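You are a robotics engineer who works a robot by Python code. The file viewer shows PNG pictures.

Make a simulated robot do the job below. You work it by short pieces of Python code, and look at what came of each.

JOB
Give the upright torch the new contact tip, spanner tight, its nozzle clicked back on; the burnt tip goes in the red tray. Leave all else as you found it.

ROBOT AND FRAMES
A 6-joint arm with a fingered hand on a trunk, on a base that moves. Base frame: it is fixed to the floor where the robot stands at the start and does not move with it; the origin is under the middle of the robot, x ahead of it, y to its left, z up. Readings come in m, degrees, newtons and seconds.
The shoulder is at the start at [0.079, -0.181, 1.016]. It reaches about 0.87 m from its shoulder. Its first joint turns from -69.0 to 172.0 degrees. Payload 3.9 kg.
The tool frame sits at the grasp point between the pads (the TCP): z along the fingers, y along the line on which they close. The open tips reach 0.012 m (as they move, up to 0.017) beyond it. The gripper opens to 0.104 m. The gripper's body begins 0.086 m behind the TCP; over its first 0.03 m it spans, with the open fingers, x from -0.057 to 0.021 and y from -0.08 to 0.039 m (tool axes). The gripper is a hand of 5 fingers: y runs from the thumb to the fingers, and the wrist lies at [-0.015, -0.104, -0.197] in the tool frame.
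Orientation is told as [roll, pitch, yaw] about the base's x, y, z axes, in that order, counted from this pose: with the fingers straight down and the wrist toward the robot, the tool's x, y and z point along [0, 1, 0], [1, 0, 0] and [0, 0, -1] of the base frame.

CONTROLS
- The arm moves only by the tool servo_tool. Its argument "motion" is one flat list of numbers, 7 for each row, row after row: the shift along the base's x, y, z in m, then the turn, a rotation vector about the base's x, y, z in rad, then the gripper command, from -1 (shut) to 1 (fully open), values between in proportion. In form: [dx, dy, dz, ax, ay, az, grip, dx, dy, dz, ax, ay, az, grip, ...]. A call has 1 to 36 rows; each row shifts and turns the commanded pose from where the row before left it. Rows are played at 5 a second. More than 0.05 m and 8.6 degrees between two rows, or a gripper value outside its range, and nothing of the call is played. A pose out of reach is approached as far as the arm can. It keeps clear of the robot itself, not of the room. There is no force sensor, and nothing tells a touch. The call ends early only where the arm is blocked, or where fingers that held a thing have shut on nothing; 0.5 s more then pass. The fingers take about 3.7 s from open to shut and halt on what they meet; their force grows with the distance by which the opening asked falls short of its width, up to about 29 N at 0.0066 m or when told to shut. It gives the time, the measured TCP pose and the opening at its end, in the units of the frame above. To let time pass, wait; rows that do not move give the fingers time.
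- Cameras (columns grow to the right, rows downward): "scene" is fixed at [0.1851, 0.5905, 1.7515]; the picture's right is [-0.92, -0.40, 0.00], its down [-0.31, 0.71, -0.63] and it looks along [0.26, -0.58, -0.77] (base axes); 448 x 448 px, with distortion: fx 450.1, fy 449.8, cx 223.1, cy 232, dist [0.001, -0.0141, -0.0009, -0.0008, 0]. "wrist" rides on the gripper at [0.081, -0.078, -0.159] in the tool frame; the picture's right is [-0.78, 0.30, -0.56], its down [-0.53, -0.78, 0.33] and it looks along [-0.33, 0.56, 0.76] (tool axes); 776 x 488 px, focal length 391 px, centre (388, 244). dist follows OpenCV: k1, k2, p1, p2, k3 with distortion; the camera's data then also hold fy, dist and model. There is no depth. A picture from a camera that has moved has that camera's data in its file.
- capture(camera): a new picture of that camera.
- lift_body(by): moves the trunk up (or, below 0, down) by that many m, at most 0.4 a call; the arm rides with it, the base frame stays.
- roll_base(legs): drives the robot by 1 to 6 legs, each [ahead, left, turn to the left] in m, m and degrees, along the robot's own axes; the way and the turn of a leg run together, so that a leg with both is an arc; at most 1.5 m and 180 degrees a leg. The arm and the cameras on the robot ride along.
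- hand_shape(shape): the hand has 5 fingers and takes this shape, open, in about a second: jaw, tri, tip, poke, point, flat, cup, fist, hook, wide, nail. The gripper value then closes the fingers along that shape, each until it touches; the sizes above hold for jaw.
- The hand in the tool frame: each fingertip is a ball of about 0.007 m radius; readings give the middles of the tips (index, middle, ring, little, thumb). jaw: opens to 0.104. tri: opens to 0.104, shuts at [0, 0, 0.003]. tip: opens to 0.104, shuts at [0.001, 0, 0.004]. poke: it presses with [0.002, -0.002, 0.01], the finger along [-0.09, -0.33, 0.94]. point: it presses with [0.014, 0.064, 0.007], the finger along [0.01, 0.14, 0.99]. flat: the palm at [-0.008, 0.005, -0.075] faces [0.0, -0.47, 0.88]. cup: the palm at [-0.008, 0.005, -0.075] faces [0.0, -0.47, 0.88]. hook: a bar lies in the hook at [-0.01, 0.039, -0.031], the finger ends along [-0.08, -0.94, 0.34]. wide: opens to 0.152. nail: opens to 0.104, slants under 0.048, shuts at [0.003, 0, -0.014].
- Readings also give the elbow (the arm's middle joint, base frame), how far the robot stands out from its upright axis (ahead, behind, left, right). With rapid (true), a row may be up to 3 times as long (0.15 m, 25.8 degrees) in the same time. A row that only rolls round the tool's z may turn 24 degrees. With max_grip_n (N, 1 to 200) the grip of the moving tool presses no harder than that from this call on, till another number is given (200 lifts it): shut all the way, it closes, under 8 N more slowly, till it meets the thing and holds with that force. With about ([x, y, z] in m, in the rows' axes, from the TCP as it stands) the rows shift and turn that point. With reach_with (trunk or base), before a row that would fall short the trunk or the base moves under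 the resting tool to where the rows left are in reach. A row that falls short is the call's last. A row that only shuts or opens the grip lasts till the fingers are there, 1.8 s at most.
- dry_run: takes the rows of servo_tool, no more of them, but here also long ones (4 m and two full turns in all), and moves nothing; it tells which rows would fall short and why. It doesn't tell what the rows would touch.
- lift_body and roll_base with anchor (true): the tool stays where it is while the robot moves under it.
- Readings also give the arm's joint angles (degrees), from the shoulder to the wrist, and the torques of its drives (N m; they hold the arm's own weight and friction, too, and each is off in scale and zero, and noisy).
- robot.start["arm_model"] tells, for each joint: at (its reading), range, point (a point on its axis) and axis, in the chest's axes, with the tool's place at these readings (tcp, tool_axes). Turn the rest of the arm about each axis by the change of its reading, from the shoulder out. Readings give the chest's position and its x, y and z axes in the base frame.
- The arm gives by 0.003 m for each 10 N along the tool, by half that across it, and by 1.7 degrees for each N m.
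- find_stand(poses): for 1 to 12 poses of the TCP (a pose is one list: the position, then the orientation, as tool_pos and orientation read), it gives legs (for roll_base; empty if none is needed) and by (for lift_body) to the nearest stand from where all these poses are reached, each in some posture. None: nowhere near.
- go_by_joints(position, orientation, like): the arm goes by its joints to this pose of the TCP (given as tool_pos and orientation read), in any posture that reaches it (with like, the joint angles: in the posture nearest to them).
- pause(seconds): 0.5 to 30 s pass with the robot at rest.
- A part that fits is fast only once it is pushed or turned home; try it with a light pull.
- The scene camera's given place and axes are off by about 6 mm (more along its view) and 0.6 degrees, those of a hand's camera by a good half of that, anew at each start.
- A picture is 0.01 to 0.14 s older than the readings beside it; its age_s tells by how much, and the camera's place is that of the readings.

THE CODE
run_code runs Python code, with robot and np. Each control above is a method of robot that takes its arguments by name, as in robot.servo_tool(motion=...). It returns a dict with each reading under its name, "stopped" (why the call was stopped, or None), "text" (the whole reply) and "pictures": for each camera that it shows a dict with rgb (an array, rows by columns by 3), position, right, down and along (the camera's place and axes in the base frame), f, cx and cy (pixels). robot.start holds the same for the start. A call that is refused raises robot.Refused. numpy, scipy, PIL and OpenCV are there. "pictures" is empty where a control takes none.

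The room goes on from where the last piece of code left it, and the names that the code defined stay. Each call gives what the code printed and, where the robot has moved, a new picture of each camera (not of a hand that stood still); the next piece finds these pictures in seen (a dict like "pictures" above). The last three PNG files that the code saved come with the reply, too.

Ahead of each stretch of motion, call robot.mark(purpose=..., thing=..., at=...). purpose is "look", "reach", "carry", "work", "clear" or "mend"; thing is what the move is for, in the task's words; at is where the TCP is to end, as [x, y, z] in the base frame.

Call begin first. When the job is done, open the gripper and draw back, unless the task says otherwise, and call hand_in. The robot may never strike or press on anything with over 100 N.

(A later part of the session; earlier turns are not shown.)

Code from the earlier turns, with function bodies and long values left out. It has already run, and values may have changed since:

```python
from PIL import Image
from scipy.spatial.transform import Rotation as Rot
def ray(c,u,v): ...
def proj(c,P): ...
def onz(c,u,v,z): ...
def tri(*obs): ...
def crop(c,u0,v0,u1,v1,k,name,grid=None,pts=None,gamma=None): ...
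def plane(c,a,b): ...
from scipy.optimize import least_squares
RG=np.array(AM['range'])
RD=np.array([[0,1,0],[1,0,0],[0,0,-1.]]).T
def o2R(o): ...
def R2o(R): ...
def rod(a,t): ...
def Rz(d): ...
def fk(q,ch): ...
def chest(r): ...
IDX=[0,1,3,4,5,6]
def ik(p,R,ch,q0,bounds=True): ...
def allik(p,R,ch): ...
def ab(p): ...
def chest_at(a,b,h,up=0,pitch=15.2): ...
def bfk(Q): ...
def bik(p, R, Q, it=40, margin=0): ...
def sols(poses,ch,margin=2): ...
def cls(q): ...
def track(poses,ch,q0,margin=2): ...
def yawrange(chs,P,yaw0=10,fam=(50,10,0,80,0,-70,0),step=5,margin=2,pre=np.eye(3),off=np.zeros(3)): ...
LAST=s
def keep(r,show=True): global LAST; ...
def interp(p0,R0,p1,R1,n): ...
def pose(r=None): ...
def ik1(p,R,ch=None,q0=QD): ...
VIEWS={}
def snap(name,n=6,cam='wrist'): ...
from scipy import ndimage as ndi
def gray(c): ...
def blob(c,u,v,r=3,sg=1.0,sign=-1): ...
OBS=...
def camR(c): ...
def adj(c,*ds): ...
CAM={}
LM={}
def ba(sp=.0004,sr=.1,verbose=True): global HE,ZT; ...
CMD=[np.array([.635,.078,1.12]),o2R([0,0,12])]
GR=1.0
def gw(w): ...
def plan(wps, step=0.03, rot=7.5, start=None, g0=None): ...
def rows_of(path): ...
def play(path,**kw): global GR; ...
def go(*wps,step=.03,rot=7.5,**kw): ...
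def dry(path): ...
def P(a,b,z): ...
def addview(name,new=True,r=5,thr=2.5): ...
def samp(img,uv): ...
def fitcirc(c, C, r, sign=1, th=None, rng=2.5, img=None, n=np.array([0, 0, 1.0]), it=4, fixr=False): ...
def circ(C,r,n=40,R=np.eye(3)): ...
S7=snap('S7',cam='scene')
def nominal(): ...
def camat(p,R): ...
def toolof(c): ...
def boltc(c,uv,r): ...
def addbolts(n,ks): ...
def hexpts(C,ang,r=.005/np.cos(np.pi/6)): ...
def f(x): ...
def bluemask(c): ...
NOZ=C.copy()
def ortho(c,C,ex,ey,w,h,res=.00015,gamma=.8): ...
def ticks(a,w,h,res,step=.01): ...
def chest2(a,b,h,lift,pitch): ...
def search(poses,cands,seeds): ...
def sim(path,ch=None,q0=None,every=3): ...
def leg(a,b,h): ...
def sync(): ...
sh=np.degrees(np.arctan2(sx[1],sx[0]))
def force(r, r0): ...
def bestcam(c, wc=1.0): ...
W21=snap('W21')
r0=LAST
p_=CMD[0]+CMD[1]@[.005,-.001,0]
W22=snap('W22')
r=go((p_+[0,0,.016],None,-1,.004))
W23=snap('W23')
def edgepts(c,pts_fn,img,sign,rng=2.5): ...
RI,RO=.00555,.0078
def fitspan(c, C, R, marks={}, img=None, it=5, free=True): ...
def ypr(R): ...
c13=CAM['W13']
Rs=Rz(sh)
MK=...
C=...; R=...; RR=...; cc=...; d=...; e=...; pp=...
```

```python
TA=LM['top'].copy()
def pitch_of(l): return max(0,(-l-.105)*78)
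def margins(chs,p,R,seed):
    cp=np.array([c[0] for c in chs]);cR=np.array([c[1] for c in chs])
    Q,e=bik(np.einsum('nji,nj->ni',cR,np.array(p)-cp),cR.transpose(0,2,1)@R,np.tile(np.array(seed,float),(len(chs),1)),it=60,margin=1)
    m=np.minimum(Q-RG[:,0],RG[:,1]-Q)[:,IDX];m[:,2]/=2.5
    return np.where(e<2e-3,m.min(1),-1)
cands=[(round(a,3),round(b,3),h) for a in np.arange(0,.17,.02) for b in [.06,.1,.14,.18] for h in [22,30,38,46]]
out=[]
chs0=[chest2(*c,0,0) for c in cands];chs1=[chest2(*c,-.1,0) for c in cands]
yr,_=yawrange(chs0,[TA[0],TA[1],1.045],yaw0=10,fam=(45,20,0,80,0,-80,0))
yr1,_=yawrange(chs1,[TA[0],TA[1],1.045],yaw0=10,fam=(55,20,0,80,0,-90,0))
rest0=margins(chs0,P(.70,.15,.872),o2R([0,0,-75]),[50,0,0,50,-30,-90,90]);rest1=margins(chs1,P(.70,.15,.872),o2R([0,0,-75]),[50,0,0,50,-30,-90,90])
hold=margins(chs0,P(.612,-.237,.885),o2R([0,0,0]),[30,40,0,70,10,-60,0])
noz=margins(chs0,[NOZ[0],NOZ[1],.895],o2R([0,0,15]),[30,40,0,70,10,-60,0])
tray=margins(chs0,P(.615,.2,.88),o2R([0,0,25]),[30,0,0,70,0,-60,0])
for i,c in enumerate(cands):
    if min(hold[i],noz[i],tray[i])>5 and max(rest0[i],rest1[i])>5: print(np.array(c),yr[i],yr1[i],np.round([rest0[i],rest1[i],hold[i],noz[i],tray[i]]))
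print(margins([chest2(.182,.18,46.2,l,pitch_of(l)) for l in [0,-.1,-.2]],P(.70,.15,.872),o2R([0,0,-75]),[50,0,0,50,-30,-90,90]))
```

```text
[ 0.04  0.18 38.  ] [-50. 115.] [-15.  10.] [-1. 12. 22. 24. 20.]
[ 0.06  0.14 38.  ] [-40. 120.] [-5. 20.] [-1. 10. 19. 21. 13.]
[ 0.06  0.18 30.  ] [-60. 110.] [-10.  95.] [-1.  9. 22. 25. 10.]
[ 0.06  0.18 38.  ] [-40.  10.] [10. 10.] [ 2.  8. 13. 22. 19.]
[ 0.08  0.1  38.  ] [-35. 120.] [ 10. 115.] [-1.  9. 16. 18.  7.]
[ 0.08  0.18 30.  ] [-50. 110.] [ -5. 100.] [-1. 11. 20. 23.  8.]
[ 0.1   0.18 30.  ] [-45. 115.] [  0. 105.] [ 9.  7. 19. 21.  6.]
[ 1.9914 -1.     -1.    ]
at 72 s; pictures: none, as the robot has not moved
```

```python
cands=[(round(a,3),round(b,3),h) for a in np.arange(.07,.16,.01) for b in [.16,.18,.2,.22] for h in [18,22,26,30]]
for l in [0,-.04]:
    chs0=[chest2(*c,l,0) for c in cands]
    yr,_=yawrange(chs0,[TA[0],TA[1],1.045],yaw0=10,fam=(45,20,0,80,0,-80,0))
    rest0=margins(chs0,P(.70,.155,.874),o2R([0,0,-72]),[50,0,0,50,-30,-90,90])
    rest1=margins(chs0,P(.70,.155,.874),Rz(18)@rod([0,1,0],np.radians(8))@Rz(-90)@RD,[50,0,0,50,-30,-90,90])
    hold=margins(chs0,P(.612,-.237,.885),o2R([0,0,0]),[30,40,0,70,10,-60,0])
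    tray=margins(chs0,P(.615,.17,.88),o2R([0,0,35]),[30,0,0,70,0,-60,0])
    up=margins(chs0,[TA[0],TA[1],1.125],o2R([0,0,20]),[30,20,0,70,0,-60,0])
    for i,c in enumerate(cands):
        if min(hold[i],tray[i],rest0[i],up[i]+2)>4 and yr[i,1]-yr[i,0]>=165: print(l,np.array(c),yr[i],np.round([rest0[i],rest1[i],hold[i],tray[i],up[i]]))
```

```text
0 [ 0.07  0.22 30.  ] [-55. 110.] [ 5. -1. 23. 19. 12.]
0 [ 0.08  0.22 30.  ] [-55. 110.] [ 9. -1. 22. 18. 11.]
0 [ 0.09  0.2  26.  ] [-60. 105.] [ 4. -1. 21. 13. 11.]
0 [ 0.09  0.22 26.  ] [-60. 105.] [ 8. -1. 22. 17. 11.]
0 [ 0.1   0.22 22.  ] [-65. 100.] [ 7. -1. 22. 12. 12.]
0 [ 0.11  0.18 26.  ] [-55. 110.] [ 7. -1. 19.  9.  9.]
0 [ 0.11  0.2  22.  ] [-65. 100.] [ 6. -1. 20.  8. 11.]
0 [ 0.11  0.2  26.  ] [-55. 110.] [ 9. -1. 20. 12.  9.]
0 [ 0.11  0.22 18.  ] [-70.  95.] [ 4. -1. 22.  7. 11.]
0 [ 0.11  0.22 22.  ] [-65. 100.] [ 7. -1. 21. 11. 11.]
0 [ 0.12  0.16 26.  ] [-55. 110.] [ 5. -1. 17.  5.  8.]
0 [ 0.12  0.2  22.  ] [-60. 105.] [ 5. -1. 20.  7. 10.]
0 [ 0.12  0.22 22.  ] [-60. 105.] [ 7. -1. 21. 10. 10.]
0 [ 0.13  0.2  22.  ] [-60. 105.] [ 5.  2. 19.  6.  9.]
at 72 s; pictures: none, as the robot has not moved
```

```python
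As=np.arange(.6,1.0,.01)
def span_range(ch,yaw,b=.14,z=.856):
    cp,cR=ch;R=o2R([0,0,yaw]);ps=np.array([P(a,b,z) for a in As])
    Q,e=bik((ps-cp)@cR,np.tile(cR.T@R,(len(As),1,1)),np.tile([60,10,0,45,-30,-100,90.],(len(As),1)),it=60,margin=2)
    ok=As[(e<2e-3)&(Q[:,3]>12)];return (round(ok.min(),2),round(ok.max(),2)) if len(ok) else None
for st in [(.182,.18,46.2),(.105,.21,24),(.05,.21,46.2),(.05,.18,46.2)]:
    for yaw in [-74,-60]:
        print(st,yaw,[(l,np.array(span_range(chest2(*st,l,pitch_of(l)),yaw))) for l in [-.222,-.17,-.12,-.06,0]])
```

```text
(0.182, 0.18, 46.2) -74 [(-0.222, array([0.93, 0.95])), (-0.17, array([0.89, 0.93])), (-0.12, array([0.84, 0.9 ])), (-0.06, array([0.77, 0.87])), (0, array([0.6 , 0.84]))]
(0.182, 0.18, 46.2) -60 [(-0.222, array([0.92, 0.98])), (-0.17, array([0.86, 0.95])), (-0.12, array([0.8 , 0.92])), (-0.06, array([0.6, 0.9])), (0, array([0.6 , 0.87]))]
(0.105, 0.21, 24) -74 [(-0.222, array([0.78, 0.82])), (-0.17, array([0.71, 0.79])), (-0.12, array([0.63, 0.76])), (-0.06, array([0.6 , 0.73])), (0, array([0.6, 0.7]))]
(0.105, 0.21, 24) -60 [(-0.222, array([0.7 , 0.84])), (-0.17, array([0.66, 0.81])), (-0.12, array([0.64, 0.78])), (-0.06, array([0.62, 0.76])), (0, array([0.6 , 0.73]))]
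(0.05, 0.21, 46.2) -74 [(-0.222, array([0.8 , 0.83])), (-0.17, array([0.76, 0.8 ])), (-0.12, array([0.71, 0.77])), (-0.06, array([0.65, 0.75])), (0, array([0.6 , 0.72]))]
(0.05, 0.21, 46.2) -60 [(-0.222, array([0.79, 0.86])), (-0.17, array([0.74, 0.83])), (-0.12, array([0.67, 0.8 ])), (-0.06, array([0.6 , 0.77])), (0, array([0.6 , 0.75]))]
(0.05, 0.18, 46.2) -74 [(-0.222, array([0.8 , 0.82])), (-0.17, array([0.76, 0.79])), (-0.12, array([0.7 , 0.76])), (-0.06, array([0.64, 0.74])), (0, array([0.6 , 0.71]))]
(0.05, 0.18, 46.2) -60 [(-0.222, array([0.78, 0.85])), (-0.17, array([0.73, 0.82])), (-0.12, array([0.67, 0.79])), (-0.06, array([0.6 , 0.76])), (0, array([0.6 , 0.74]))]
at 72 s; pictures: none, as the robot has not moved
```

```python
for a,l in [(.83,-.135),(.83,0),(.71,0)]:
    ch2=chest2(.182,.18,46.2,l,pitch_of(l));q2,e=ik1(P(a,.14,.86),o2R([0,0,-60]),ch2,[60,10,0,45,-30,-100,90.]);print(q2,e,ab(fk(q2,ch2)[2][3]))
robot.mark(purpose='carry',thing='spanner',at=[float(x) for x in P(.71,.165,.862)])
path=plan([(P(.922,.118,.858),-61,-1,.007,3)]);sim(path)
r=play(path);print(r['fingertips'])
W24=snap('W24');crop(W24,210,190,470,390,4,'b.png',grid=10,gamma=.6)
```

```text
[  39.6    8.2    0.    70.   -32.1 -111.8   89.7] 0.0 [0.5119 0.1299 0.9574]
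[ 36.8   6.4   0.   45.3 -30.8 -90.7 103.9] 0.0 [0.4958 0.1314 1.0914]
[  15.3   -0.6    0.    79.5  -36.8 -103.5  100.3] 0.0 [0.3865 0.1058 1.0254]
0 [  75.   15.   32.  -31. -106.   97.] 0.0 el [0.63 0.16 1.  ]
3 [  66.   15.   50.  -31. -111.   88.] 0.0 el [0.61 0.15 0.95]
5 [  61.   15.   59.  -30. -112.   83.] 0.0 el [0.6  0.14 0.93]
stopped: None | t 74.3 pos [0.8778, 0.308, 0.8567] ori [-0.2, -0.1, -60.8] w 0.0 q [61.8, 14.4, 0.0, 58.2, -30.9, -112.4, 83.0]
   off cmd mm [ 0.5  0.9 -1.3] deg [-0.18  0.13  0.2 ]
[[0.0041, 0.0052, -0.0134], [-0.0075, -0.0029, -0.0576], [-0.0255, -0.0051, -0.0649], [-0.0366, -0.0049, -0.0706], [0.0028, -0.0082, -0.0154]]
at 74 s; pictures: scene, wrist, b.png
```

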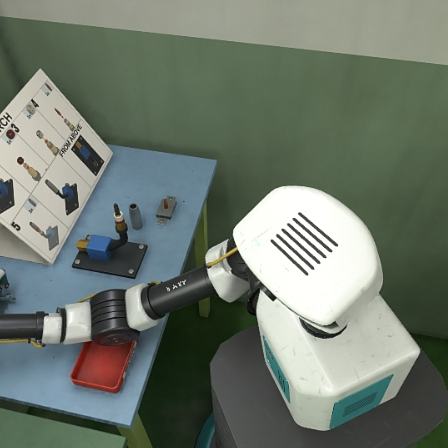

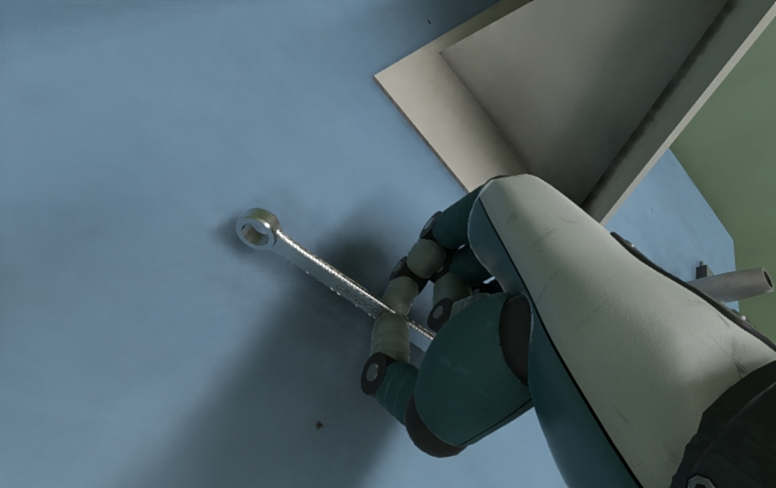

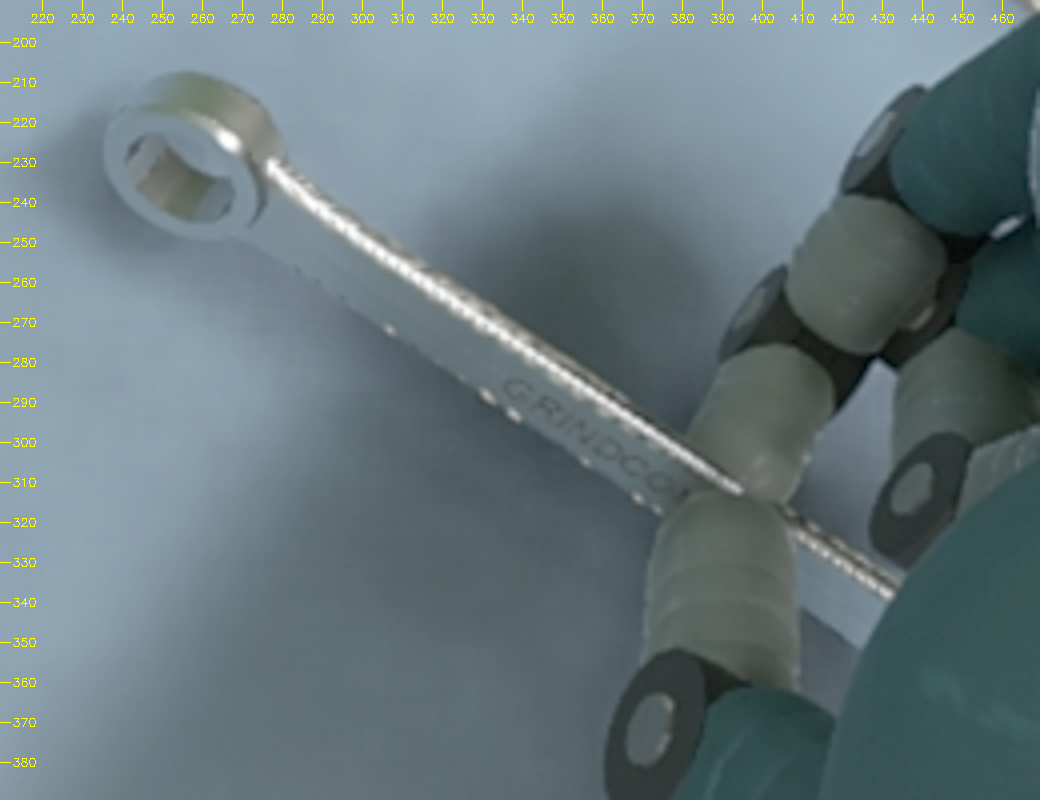

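```python
print(LAST['joint torques'],LAST['elbow'])
Sx=snap('tmp',cam='scene')
a=Sx['rgb'][310:400,60:150];b=S7['rgb'][310:400,60:150]
Image.fromarray(np.hstack([a,b])).resize((1260,630),Image.BICUBIC).save('a.png')
cc,pp,RR=bestcam(W24,0)
def sp_pts(C,R): return np.r_[circ(C,RI,24,R),circ(C,RO,24,R),circ(C-R[:,2]*.0073,RO,24,R),[C+R@MK['G']]]
def fit_clicks(c,C,R,inner,outer,marks):
    def f(x):
        C2=C+x[:3];R2=Rot.from_rotvec(x[3:6]).as_matrix()@R;r=[]
        for pts,rad,dz in [(inner,RI,0),(outer,RO,0)]:
            uv=proj(c,circ(C2+dz*R2[:,2],rad,720,R2))
            r+=[np.linalg.norm(uv-p,axis=1).min() for p in pts]
        for m,uv in marks.items(): r+=list(proj(c,C2+R2@MK[m])-uv)
        return np.array(r)
    o=least_squares(f,np.zeros(6),x_scale=[.001]*3+[.02]*3,diff_step=None);return C+o.x[:3],Rot.from_rotvec(o.x[3:6]).as_matrix()@R,np.abs(o.fun).max()
R0=Rot.from_euler('ZYX',[30,0,-80],degrees=True).as_matrix()
C,R,e=fit_clicks(cc,onz(cc,254.5,233.5,.868),R0,[(240.7,230),(248,222.7),(268.3,238),(260,244.8),(250,242.5)],[(235.3,229),(245,217.7),(263,249.3),(274,240),(250,247)],{'G':(338.5,286.8)});print(C,ypr(R),e,RR.T@(C+R@[-.069,0,-.0045]-pp))
crop(W24,210,190,470,390,4,'b.png',grid=10,gamma=.6,pts=proj(cc,sp_pts(C,R)))
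```

```text
[19.28, 3.52, -0.14, 5.98, -1.3, 0.17, 0.03] [0.5599, 0.2597, 0.9381]
[0.9408 0.3449 0.8718] [ 25.6  -2.4 -73.6] 0.23557690836209 [ 0.0032 -0.0016 -0.0109]
at 74 s; pictures: a.png, b.png
```

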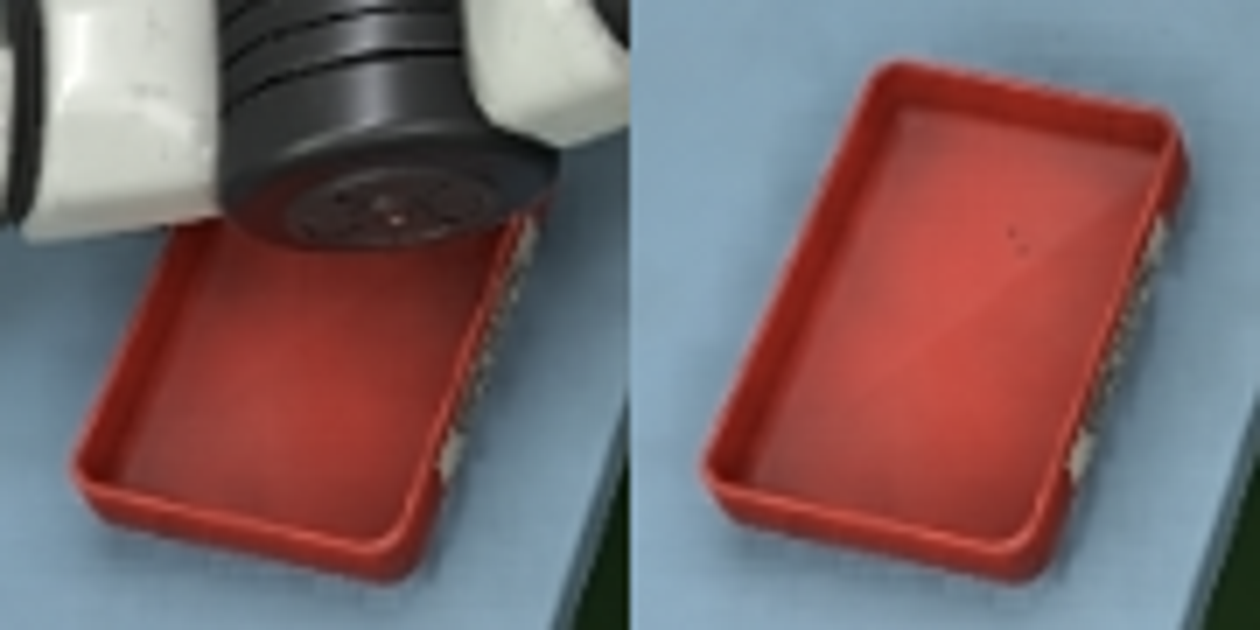

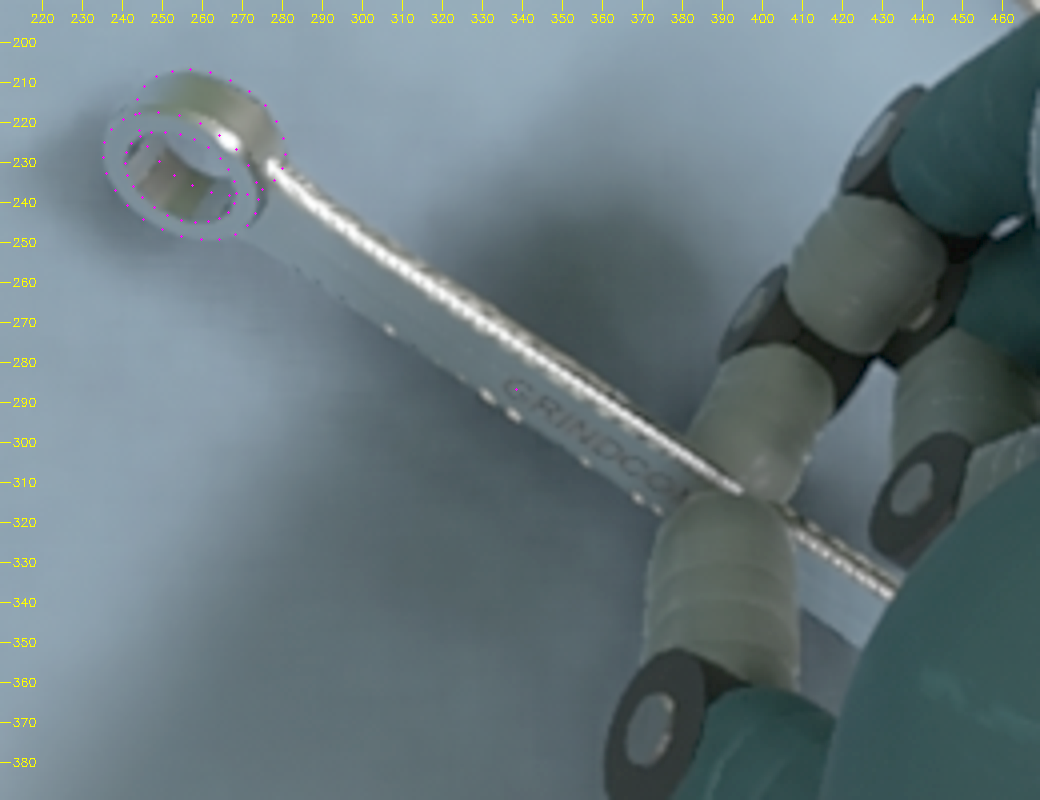

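```python
c3=CAM['W3']
print([ab(onz(c3,*uv,.875)).round(3) for uv in [(110,66),(163,168),(150,190),(55,213),(25,200),(3,155),(85,52),(20,53)]])
SPC=RR.T@(C-pp);SPR=RR.T@R;print(SPC,SPR)
def tool_for(Cw,Rw):
    Rt=Rw@SPR.T;return np.array(Cw)-Rt@SPC,Rt
def Rs_(h,pitch=0,roll=0): return Rot.from_euler('ZYX',[h,pitch,roll],degrees=True).as_matrix()
cands=[(round(a,3),round(b,3),h) for a in np.arange(.03,.12,.01) for b in [.165,.19,.215] for h in [12,18,24,30]]
chs0=[chest2(*c,0,0) for c in cands]
yr,_=yawrange(chs0,[TA[0],TA[1],1.045],yaw0=10,fam=(45,20,0,80,0,-80,0))
sA=np.min([margins(chs0,*tool_for([TA[0],TA[1],1.035],Rs_(h)),[50,0,0,70,40,-90,130]) for h in [-45,-10]],0)
sB=margins(chs0,*tool_for(P(.675,.175,.885),Rs_(24,0,-40)),[40,0,0,70,0,-60,100])
sF=margins(chs0,P(.60,.16,.88),o2R([0,0,-66]),[50,0,0,50,-30,-90,90])
hold=margins(chs0,P(.612,-.237,.885),o2R([0,0,0]),[30,40,0,70,10,-60,0])
tray=margins(chs0,P(.615,.225,.885),o2R([0,0,30]),[30,0,0,70,0,-60,0])
for i,c in enumerate(cands):
    if min(hold[i],tray[i],sA[i],sB[i],sF[i])>3 and yr[i,1]-yr[i,0]>=170: print(np.array(c),yr[i],np.round([sA[i],sB[i],sF[i],hold[i],tray[i]]))
```

```text
[array([0.668, 0.248, 0.875]), array([0.665, 0.141, 0.875]), array([0.646, 0.123, 0.875]), array([0.578, 0.125, 0.875]), array([0.566, 0.14 , 0.875]), array([0.567, 0.179, 0.875]), array([0.655, 0.264, 0.875]), array([0.609, 0.265, 0.875])]
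[ 0.0722 -0.0016 -0.0152] [[ 0.9971  0.0601  0.0469]
 [ 0.062  -0.2807 -0.9578]
 [-0.0444  0.9579 -0.2836]]
[ 0.03  0.19 24.  ] [-90. 115.] [ 5. 15.  5. 27.  6.]
[ 0.03   0.215 24.   ] [-90. 110.] [ 4. 18.  6. 28.  9.]
[ 0.04  0.19 24.  ] [-80. 105.] [ 4. 15.  4. 26.  5.]
at 74 s; pictures: none, as the robot has not moved
```

```python
ST_=(.03,.205,24)
chW=chest2(*ST_,0,0)
for h in [-70,-55,-40,-25,-10,5,20,35]:
    print(h,*[ik1(*tool_for([TA[0],TA[1],z],Rs_(h)),chW,[50,0,0,70,40,-90,130]) for z in (1.035,1.09)])
for h in [-90,-105,-120,-140,-160]:
    print(h,*[ik1(*tool_for([TA[0],TA[1],z],Rs_(h)),chW,[50,0,0,70,-20,-90,-130]) for z in (1.035,1.09)])
ch1=chest2(.182,.18,46.2,0,0)
print(ik1(CMD[0]+[0,0,.222],CMD[1],ch1,LAST['joint angles']))
```

```text
-70 (array([ 17.6,  10.2,   0. , 105.8,   7.3, -86.8, 171. ]), np.float64(0.1909)) (array([ 22.7,  11.1,   0. , 110.1,   8.5, -96. , 171. ]), np.float64(0.2029))
-55 (array([ 13.1,  21.1,   0. , 110.8,  26. , -85.7, 171. ]), np.float64(0.0488)) (array([ 17.8,  23.6,   0. , 115.4,  29. , -93.9, 171. ]), np.float64(0.1105))
-40 (array([  9.6,  33.7,   0. , 111.6,  45.7, -81.3, 164.3]), np.float64(0.0)) (array([ 13.5,  38.2,   0. , 116.1,  50.1, -86.7, 169.8]), np.float64(0.0))
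-25 (array([  8.9,  43.7,   0. , 107.7,  63.8, -78.5, 149.2]), np.float64(0.0)) (array([ 12.1,  49.4,   0. , 112. ,  68.9, -81.4, 155.1]), np.float64(0.0))
-10 (array([ 12.8,  47.7,   0. ,  99.3,  76.6, -83.6, 130. ]), np.float64(0.0)) (array([ 15.8,  52.9,   0. , 103.4,  81.7, -85.9, 135.7]), np.float64(0.0))
5 (array([ 21.3,  45.9,   0. ,  87.1,  80.3, -95.8, 110.4]), np.float64(0.0003)) (array([ 24.2,  50. ,   0. ,  91.4,  85.2, -98.8, 116.3]), np.float64(0.0))
20 (array([  33.5,   41. ,    0. ,   70.7,   74.1, -109.9,   89.6]), np.float64(0.0)) (array([  36. ,   44.1,    0. ,   75.9,   79.1, -114. ,   96.4]), np.float64(0.0004))
35 (array([  51.4,   34.4,    0. ,   44. ,   54.8, -114. ,   61.9]), np.float64(0.1055)) (array([  52.3,   36.9,    0. ,   52.8,   60.7, -114. ,   70. ]), np.float64(0.2648))
-90 (array([  24.9,    1.2,    0. ,   93.7,  -12.8,  -84.6, -163.2]), np.float64(0.0)) (array([  29.6,    1.3,    0. ,   97.7,  -12.6,  -93.2, -165.2]), np.float64(0.0))
-105 (array([  31.2,   -1.7,    0. ,   81.6,  -23.8,  -83.5, -148.4]), np.float64(0.0)) (array([  35.5,   -1.8,    0. ,   85.7,  -23.7,  -91.2, -151.6]), np.float64(0.0))
-120 (array([  38.9,   -2.4,    0. ,   67. ,  -31.2,  -83.8, -131.9]), np.float64(0.0)) (array([  42.5,   -2.5,    0. ,   71.4,  -31. ,  -90.8, -135.9]), np.float64(0.0))
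-140 (array([  52.3,   -1.3,    0. ,   41. ,  -36. ,  -83.8, -108.5]), np.float64(0.0)) (array([  54.5,   -1.3,    0. ,   47.2,  -35.7,  -90.7, -113.4]), np.float64(0.0001))
-160 (array([ 57.9,   0.9,   0. ,  31.6, -34.6, -89.9, -92.1]), np.float64(0.0852)) (array([ 76.1,   1. ,   0. ,   3.3, -36.4, -82.3, -86. ]), np.float64(0.2473))
(array([  63. ,   13.3,    0. ,   36.2,  -31.3, -101.6,   89. ]), np.float64(0.0001))
at 74 s; pictures: none, as the robot has not moved
```

```python
pT,RT_=tool_for([TA[0],TA[1],1.105],Rs_(-18.7))
robot.mark(purpose='carry',thing='spanner',at=[float(x) for x in pT-[0,0,.072]])
r=keep(robot.lift_body(by=.222));sync();print(r['fingertips'],r['chest position'])
qT,_=ik1(pT,RT_,chW,[15,50,0,105,75,-85,145]);p1,R1,_=fk(qT,chest(LAST));print(qT,ab(p1))
U,_,Vt=np.linalg.svd(R1);R1=U@Vt
path=plan([(p1,R1,-1,.02,6)]);sim(path,every=2);dry(path)
W25=snap('W25');crop(W25,210,190,470,390,4,'b.png',grid=10,gamma=.6)
```

```text
stopped: None | t 77.7 pos [0.8782, 0.3082, 1.0764] ori [0.2, 0.0, -60.8] w 0.0 q [61.8, 12.4, 0.0, 39.4, -32.0, -103.2, 88.8]
[[0.0041, 0.0052, -0.0134], [-0.0075, -0.0029, -0.0576], [-0.0255, -0.0051, -0.0649], [-0.0366, -0.0049, -0.0706], [0.0028, -0.0082, -0.0154]] [0.1282, 0.1902, 1.3348]
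[ 14.1  53.2   0.  109.7  76.7 -82.7 148.6] [0.791  0.1864 1.0923]
0 [  60.   14.   46.  -26. -107.   89.] 0.0 el [0.58 0.13 1.2 ]
2 [  55.   16.   59.  -12. -114.   93.] 0.005 el [0.58 0.11 1.18]
3 [  52.   18.   66.   -4. -114.   97.] 0.083 el [0.58 0.1  1.17]
4 [  50.   20.   72.    4. -114.  102.] 0.147 el [0.57 0.08 1.16]
5 [  47.   23.   78.   14. -114.  108.] 0.189 el [0.57 0.06 1.15]
6 [  43.   26.   85.   24. -114.  115.] 0.195 el [0.56 0.04 1.14]
7 [  39.   30.   90.   35. -114.  123.] 0.153 el [0.56 0.01 1.13]
8 [  35.   34.   95.   45. -114.  130.] 0.06 el [ 0.55 -0.02  1.13]
10 [  25.   43.  103.   63. -103.  142.] 0.0 el [ 0.53 -0.08  1.13]
12 [ 14.  53. 110.  77. -83. 149.] 0.0 el [ 0.51 -0.14  1.15]
would fall short: row 4, 5, 6, 7, 8, 9, 10, 11, 12, 13 (row 4: joint 5 at its end (1 is at the shoulder); short by 0.01 m and 5.0 degrees; another posture of the arm reaches the last pose; with reach_with the robot looks for a place from which the rows are in reach)
fingertips at the last pose, as now bent (base frame): [[0.74, 0.332, 1.093], [0.732, 0.291, 1.113], [0.716, 0.283, 1.116], [0.704, 0.276, 1.117], [0.738, 0.333, 1.106]]
at 78 s; pictures: scene, wrist, b.png
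```

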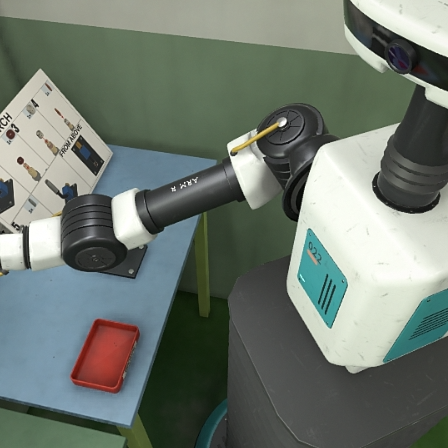

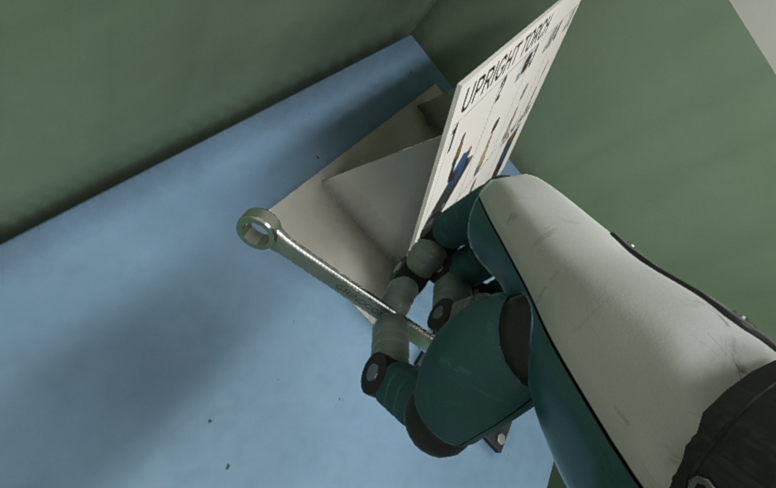

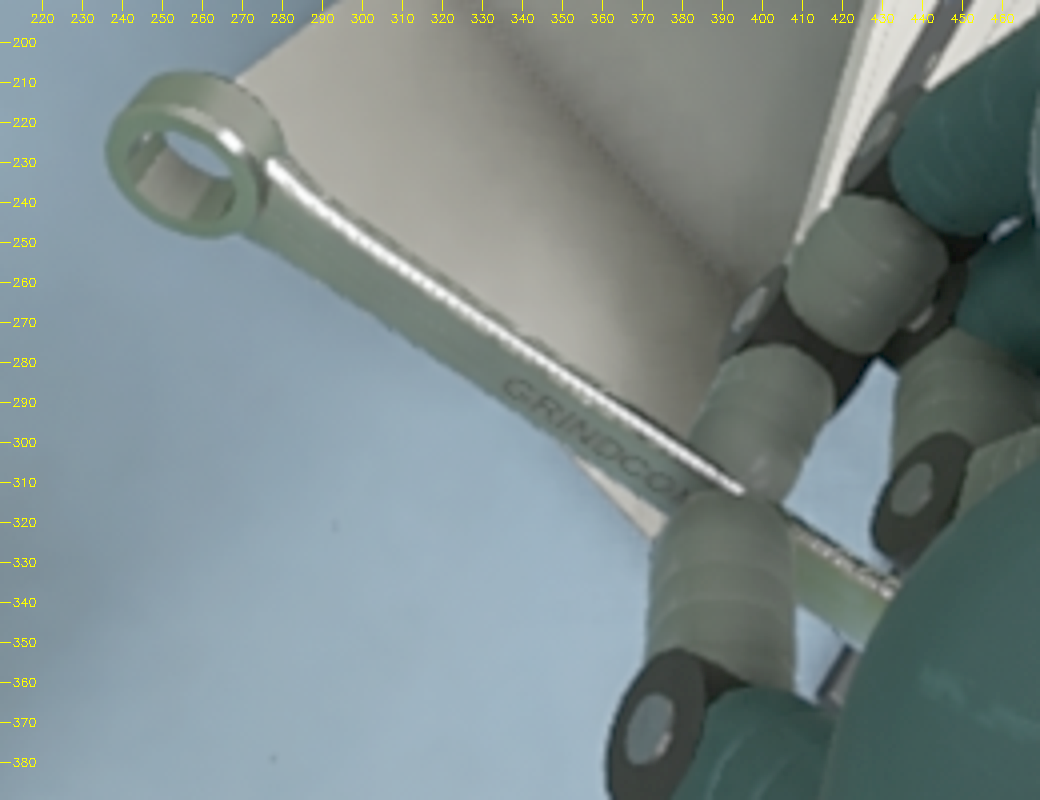

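```python
def orth(R):
    U,_,Vt=np.linalg.svd(R);return U@Vt
def jpath(p1,R1,seed,g=None,step=.025,rot=7,ch=None):
    ch=ch or chest(LAST);g=GR if g is None else g
    cp,cR=ch
    q0=bik((cR.T@(CMD[0]-cp))[None],(cR.T@CMD[1])[None],np.array(LAST['joint angles'],float)[None])[0][0]
    q1,e=bik((cR.T@(np.array(p1)-cp))[None],(cR.T@R1)[None],np.array(seed,float)[None],it=80);q1=q1[0];assert e[0]<2e-3
    for n in range(1,80):
        path=[(lambda f:(f[0],orth(f[1]),g))(fk(q0+(q1-q0)*i/n,ch)) for i in range(1,n)]+[(np.array(p1),R1,g)]
        rows=np.reshape(rows_of(path),(-1,7))
        if np.linalg.norm(rows[:,:3],axis=1).max()<step and np.degrees(np.linalg.norm(rows[:,3:6],axis=1).max())<rot: return path
path=jpath(p1,R1,qT)
for a,b,g in path[::2]: print(ab(a),ab(a+b@SPC))
sim(path);dry(path)
```

```text
[0.9277 0.1127 1.066 ] [0.9963 0.1323 1.085 ]
[0.9361 0.1019 1.0498] [1.0043 0.1147 1.075 ]
[0.9434 0.0936 1.0395] [1.0104 0.0994 1.0698]
[0.9488 0.088  1.0348] [1.0142 0.087  1.0689]
[0.9516 0.0857 1.035 ] [1.0153 0.0783 1.0716]
[0.951  0.0868 1.0392] [1.0131 0.0739 1.0769]
[0.9462 0.0919 1.0464] [1.0073 0.0742 1.0839]
[0.9363 0.1009 1.0555] [0.9972 0.0795 1.0913]
[0.9207 0.1137 1.0652] [0.9822 0.0897 1.0981]
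[0.8987 0.1297 1.0745] [0.9618 0.1045 1.1033]
[0.8698 0.148  1.0824] [0.9352 0.123  1.1058]
[0.834  0.1674 1.0884] [0.9019 0.1439 1.1051]
[0.791  0.1864 1.0923] [0.8613 0.1658 1.1011]
0 [  60.   14.   41.  -27. -101.   91.] 0.0 el [0.59 0.13 1.2 ]
3 [ 54.  19.  50. -14. -99.  99.] 0.0 el [0.58 0.1  1.18]
6 [ 49.  24.  58.  -1. -97. 106.] 0.0 el [0.58 0.06 1.16]
9 [ 43.  29.  67.  12. -94. 113.] 0.0 el [0.57 0.02 1.14]
12 [ 37.  34.  75.  25. -92. 120.] 0.0 el [ 0.56 -0.01  1.13]
15 [ 31.  39.  84.  38. -90. 127.] 0.0 el [ 0.54 -0.05  1.13]
18 [ 26.  43.  92.  51. -87. 134.] 0.0 el [ 0.53 -0.08  1.13]
21 [ 20.  48. 101.  64. -85. 141.] 0.0 el [ 0.52 -0.11  1.14]
24 [ 14.  53. 110.  77. -83. 149.] 0.0 el [ 0.51 -0.14  1.15]
every row is in reach
fingertips at the last pose, as now bent (base frame): [[0.74, 0.331, 1.094], [0.732, 0.29, 1.114], [0.716, 0.282, 1.117], [0.704, 0.276, 1.118], [0.738, 0.333, 1.107]]
at 78 s; pictures: scene, wrist
```

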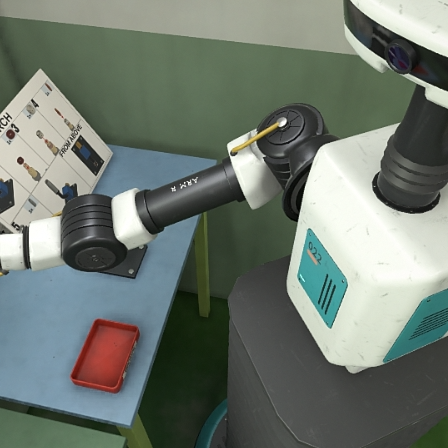

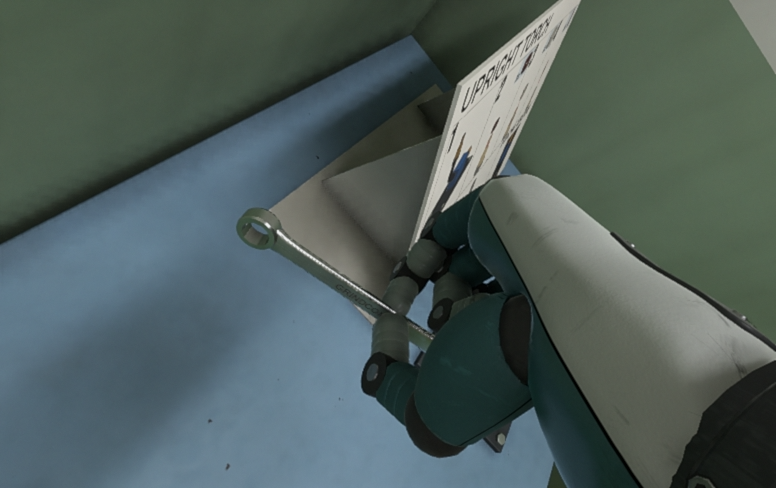

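```python
HANDS=[([0,0,-.005],.016),([-.005,.035,-.035],.025),([-.04,.02,-.045],.025),([0,-.035,-.045],.025),([-.017,.0,-.085],.045),([-.015,-.04,-.115],.045),([-.015,-.07,-.15],.045),([-.015,-.104,-.197],.055),([.085,-.085,-.168],.032)]
def body(q,ch,extra=[]):
    p,R,Pj=fk(q,ch)
    S=[(p+R@np.array(a),r) for a,r in HANDS+extra]
    w5=Pj[4]+(Pj[4]-Pj[3])/np.linalg.norm(Pj[4]-Pj[3])*.0
    a,b,Pp,A=bfk(np.array(q,float)[None]);ax5=ch[1]@A[0,3];ax6=ch[1]@A[0,4]
    S+=[(Pj[5]-.0617*ax6,.05)]
    S+=[(Pj[4]+ax5*t,.048) for t in (-.04,0,.05,.1,.15)]+[(Pj[3],.062)]+[(Pj[1]+(Pj[3]-Pj[1])*t,.052) for t in (.4,.6,.8)]
    return np.array([ab(x) for x,_ in S]),np.array([r for _,r in S])
def dbox(X,lo,hi): return np.linalg.norm(np.maximum(0,np.maximum(np.array(lo)-X,X-np.array(hi))),axis=1)
def clear(q,ch,extra=[]):
    X,r=body(q,ch,extra);t=ab(TA);n=ab(NOZ)
    nb=np.array([-.265,0,.152]);nb/=np.linalg.norm(nb)
    d=dict(torch=dbox(X,[t[0],t[1],.85],[t[0],t[1],1.05])-.01,block=dbox(X,[.69,-.085,.85],[.79,-.03,.925]),noz=dbox(X,[n[0],n[1],.85],[n[0],n[1],.915])-.014,
      tray=dbox(X,[.563,.12,.85],[.67,.267,.877]),table=dbox(X,[.52,-.47,.8],[1.13,.9,.851]),wall=X[:,1]+.52,
      board=np.maximum(dbox(X,[.83,-.43,.85],[1.03,-.007,1.118]),np.hypot(np.maximum(0,(X-[.834,0,.85])@nb),np.maximum(0,X[:,1]+.007))))
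    return {k:float((v-r).min()) for k,v in d.items()}
def check(path,ch=None,q0=None,extra=[]):
    ch=ch or chest(LAST);T=track([(a,b) for a,b,*_ in path],ch,np.array(LAST['joint angles'] if q0 is None else q0),margin=1)
    cs=[clear(q,ch,extra) for q,e in T];Q=np.array([q for q,e in T])
    print('rows',len(path),'ik',round(max(e for q,e in T),4),'margin',np.minimum(Q-RG[:,0],RG[:,1]-Q)[:,IDX].min(0).round(0),{k:round(min(c[k] for c in cs),3) for k in cs[0]})
    return T[-1][0]
check(path)
def bez(p1,R1,off,g=None,n=None,step=.025,rot=7,lag=1.0):
    g=GR if g is None else g;p0,R0=CMD;p1=np.array(p1,float);rv=Rot.from_matrix(R1@R0.T).as_rotvec()
    for n in range(2,80):
        path=[(p0+(p1-p0)*t**lag+4*t*(1-t)*np.array(off),Rot.from_rotvec(rv*t).as_matrix()@R0,g) for t in np.arange(1,n+1)/n]
        rows=np.reshape(rows_of(path),(-1,7))
        if np.linalg.norm(rows[:,:3],axis=1).max()<step and np.degrees(np.linalg.norm(rows[:,3:6],axis=1).max())<rot: return path
for off in [P(.02,.01,0),P(.03,.015,0),P(.03,.015,-.01)]:
    path=bez(p1,R1,off);check(path)
for t in np.linspace(0,1,6):
    st=np.array([.182,.18,46.2])*(1-t)+t*np.array(ST_);print(np.round(list(clear(qT,chest2(*st,0,0)).values()),3))
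```

```text
rows 25 ik 0.0 margin [80. 37. 34. 87. 14. 23.] {'torch': 0.04, 'block': 0.157, 'noz': 0.196, 'tray': 0.196, 'table': 0.167, 'wall': 0.315, 'board': 0.02}
rows 11 ik 0.1206 margin [80. 37. 34. 87.  1. 23.] {'torch': 0.053, 'block': 0.185, 'noz': 0.196, 'tray': 0.196, 'table': 0.192, 'wall': 0.315, 'board': 0.084}
rows 11 ik 0.0785 margin [80. 36. 34. 87.  1. 23.] {'torch': 0.054, 'block': 0.187, 'noz': 0.195, 'tray': 0.196, 'table': 0.192, 'wall': 0.315, 'board': 0.085}
rows 11 ik 0.0498 margin [80. 36. 34. 87.  1. 23.] {'torch': 0.052, 'block': 0.185, 'noz': 0.195, 'tray': 0.196, 'table': 0.192, 'wall': 0.315, 'board': 0.084}
[0.091 0.196 0.215 0.197 0.196 0.32  0.149]
[0.109 0.175 0.237 0.184 0.196 0.301 0.177]
[0.064 0.151 0.23  0.18  0.196 0.284 0.209]
[0.033 0.135 0.206 0.19  0.196 0.269 0.235]
[0.026 0.139 0.19  0.209 0.196 0.257 0.271]
[0.049 0.164 0.183 0.232 0.196 0.247 0.313]
at 78 s; pictures: none, as the robot has not moved
```

```python
path=bez(p1,R1,P(.052,.018,-.018),step=.025,rot=5.5);check(path)
d=robot.dry_run(motion=rows_of(path))['text'];print(d)
if d.startswith('every row'):
    r=play(path)
    if not r['stopped']:
        r=keep(robot.roll_base(legs=[leg(*ST_)]));sync();print(r['fingertips'],r['robot x, y, heading'],ab(np.r_[r['robot x, y, heading'][:2],0]),CMD[0]+CMD[1]@SPC)
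W26=snap('W26');crop(W26,170,130,470,390,4,'b.png',grid=10,gamma=.6)
```

```text
rows 14 ik 0.0003 margin [80. 36. 34. 87.  3. 23.] {'torch': 0.05, 'block': 0.185, 'noz': 0.195, 'tray': 0.196, 'table': 0.189, 'wall': 0.315, 'board': 0.081}
every row is in reach
fingertips at the last pose, as now bent (base frame): [[0.74, 0.331, 1.094], [0.732, 0.29, 1.113], [0.715, 0.282, 1.117], [0.704, 0.276, 1.117], [0.738, 0.333, 1.107]]
stopped: None | t 80.9 pos [0.7325, 0.3444, 1.0951] ori [7.8, 73.1, -75.7] w 0.0 q [14.4, 53.2, 0.0, 110.8, 76.4, -83.8, 149.8]
   off cmd mm [-2.4 -2.4  2.8] deg [-0.25  0.05  0.08]
stopped: None | t 82.9 pos [0.5871, 0.1072, 1.0961] ori [7.9, 73.4, -97.5] w 0.0 q [14.3, 53.6, 0.0, 110.6, 77.1, -83.1, 149.4]
[[0.0041, 0.0052, -0.0134], [-0.0075, -0.0029, -0.0576], [-0.0255, -0.0051, -0.0649], [-0.0366, -0.0049, -0.0706], [0.0028, -0.0082, -0.0154]] [-0.0097, 0.2021, 24.1] [0.0325 0.1997 0.    ] [0.6529 0.0748 1.1048]
at 83 s; pictures: scene, wrist, b.png
```

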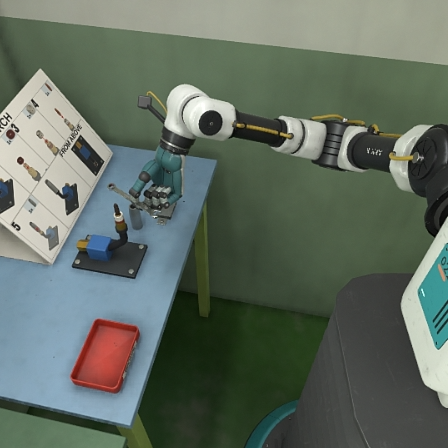

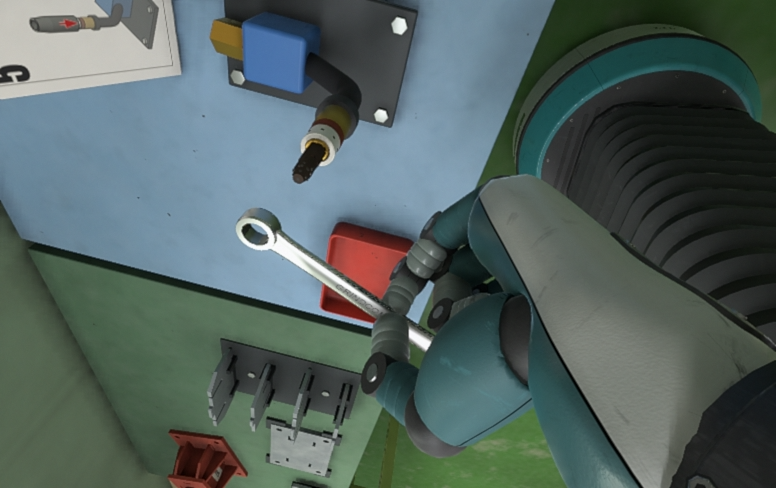

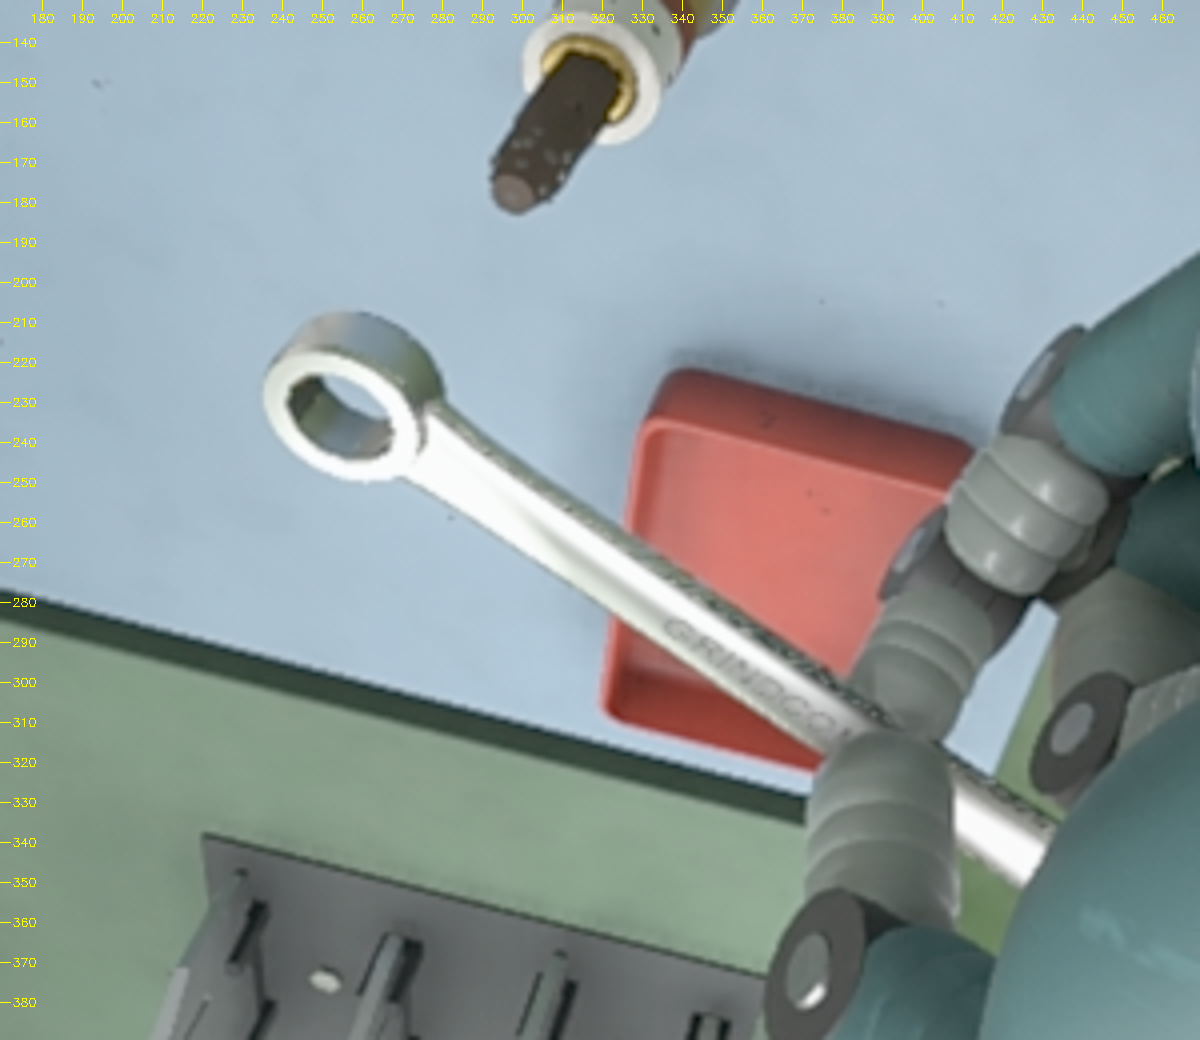

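```python
def bluemask(c):
    a=c['rgb'].astype(int)
    m=(a[...,2]>a[...,0]+20)&(a[...,2]>a[...,1]+7)&(a[...,0]>45)&(a[...,2]<a[...,0]+72)
    lab,n=ndi.label(m);sz=np.bincount(lab.ravel());m=m&(sz[lab]>3000)
    m=ndi.binary_closing(m,iterations=3);return ndi.binary_erosion(m,iterations=5)
print(list(addview('W26')));addbolts('W26',['b1','b2'])
OBS['W26']['tip0']=(297.8,177.6);OBS['W7']['tip0']=(270.6,308.7);OBS['W2']['tip0']=(334,322);OBS['W3']['tip0']=(360,333.3);OBS['W4']['tip0']=(416.3,311.5)
ba()
S26=snap('tmp',10,cam='scene');c=CAM['W26'];pp,RR=toolof(c);print(pp,CMD[0])
C,R,e,d=fitspan(c,pp+RR@SPC,RR@SPR,{'G':(338.7,287.2)},img=c['flt'][...,0]);print(C,ypr(R),e,d,RR.T@(C-pp))
c25,p25,R25=bestcam(W25,0)
Cx,Rx,e=fit_clicks(c25,p25+R25@SPC,R25@SPR,[(240.9,230),(248,222.5),(268.3,238),(260,244.6),(250,242.3)],[(235.5,229),(245,217.5),(263,249.1),(274,240),(250,246.8)],{'G':(338.5,286.8)});print(R25.T@(Cx-p25))
def sp_all(C,R): return np.r_[sp_pts(C,R),[C+R@[x,0,-.003] for x in (-.02,-.06,-.08,-.1,-.115,-.125)]]
crop(c,220,125,400,330,6,'a.png',grid=10,gamma=.8,pts=proj(c,np.r_[sp_all(C,R),[LM['tip0']],hexpts([*LM['tip0'][:2],LM['top'][2]-.035],11.3,.0055)]))
crop(S26,100,172,170,225,16,'b.png',grid=10,gamma=.8,pts=proj(CAM['S'],np.r_[sp_all(C,R),[LM['tip0']]]))
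```

```text
['k4', 'k6', 'k7', 'k8', 'k9', 'k10', 'k14', 'k16', 'k17', 'k30', 'k32', 'k33']
cost 115.9 n 256 HE mm [ 0.4101 -1.9907  3.5263] deg [0.0886 0.1661 0.3356] sd [0.4208 0.3609 0.7158] zt 0.8496 0.0006
W9 4 [ 0.07 -0.27 -1.49] [ 0.04 -0.08  0.04] med 0.08 []
W10 6 [-0.15 -0.22  0.42] [0.05 0.06 0.07] med 0.08 []
W11 9 [0.07 0.01 0.08] [ 0.04  0.08 -0.06] med 0.08 []
W12 5 [-0.03 -0.18  0.29] [ 0.03 -0.07 -0.06] med 0.07 []
W13 2 [-0.27  0.08  0.03] [-0.01 -0.06  0.  ] med 0.07 []
W26 15 [-0.11 -0.05  0.43] [ 0.09  0.04 -0.06] med 0.15 [('k16', 4.0)]
b1 [0.6252 0.1134 0.8638] [0.4 0.4 0.7]
b2 [0.6404 0.0388 0.8639] [0.4 0.4 0.8]
b3 [0.7582 0.1407 0.8644] [0.9 0.4 1.7]
top [0.6499 0.0795 1.0569] [0.5 0.4 0.9]
cn [ 0.6065 -0.3471  0.8479] [1.4 0.8 1.5]
bd [ 1.0469 -0.2119  1.1159] [1.5 1.1 1.1]
b4 [0.7743 0.0661 0.8631] [0.7 0.4 1.1]
s_ring [0.989  0.3216 0.8571] [0.5 0.4 0.8]
s_ten [0.8932 0.2966 0.8541] [0.5 0.4 0.8]
tip0 [0.6503 0.0794 1.053 ] [0.4 0.3 0.7]
h1 [0.6403 0.0778 1.0137] [0.4 0.4 0.9]
[0.5856 0.1066 1.0953] [0.5871 0.1072 1.0961]
[0.6517 0.0768 1.1025] [-17.3   1.5  -0.8] 0.11 0.0001097198992241773 [ 0.0718 -0.0009 -0.0124]
[ 0.0719 -0.0012 -0.0131]
at 83 s; pictures: a.png, b.png
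```

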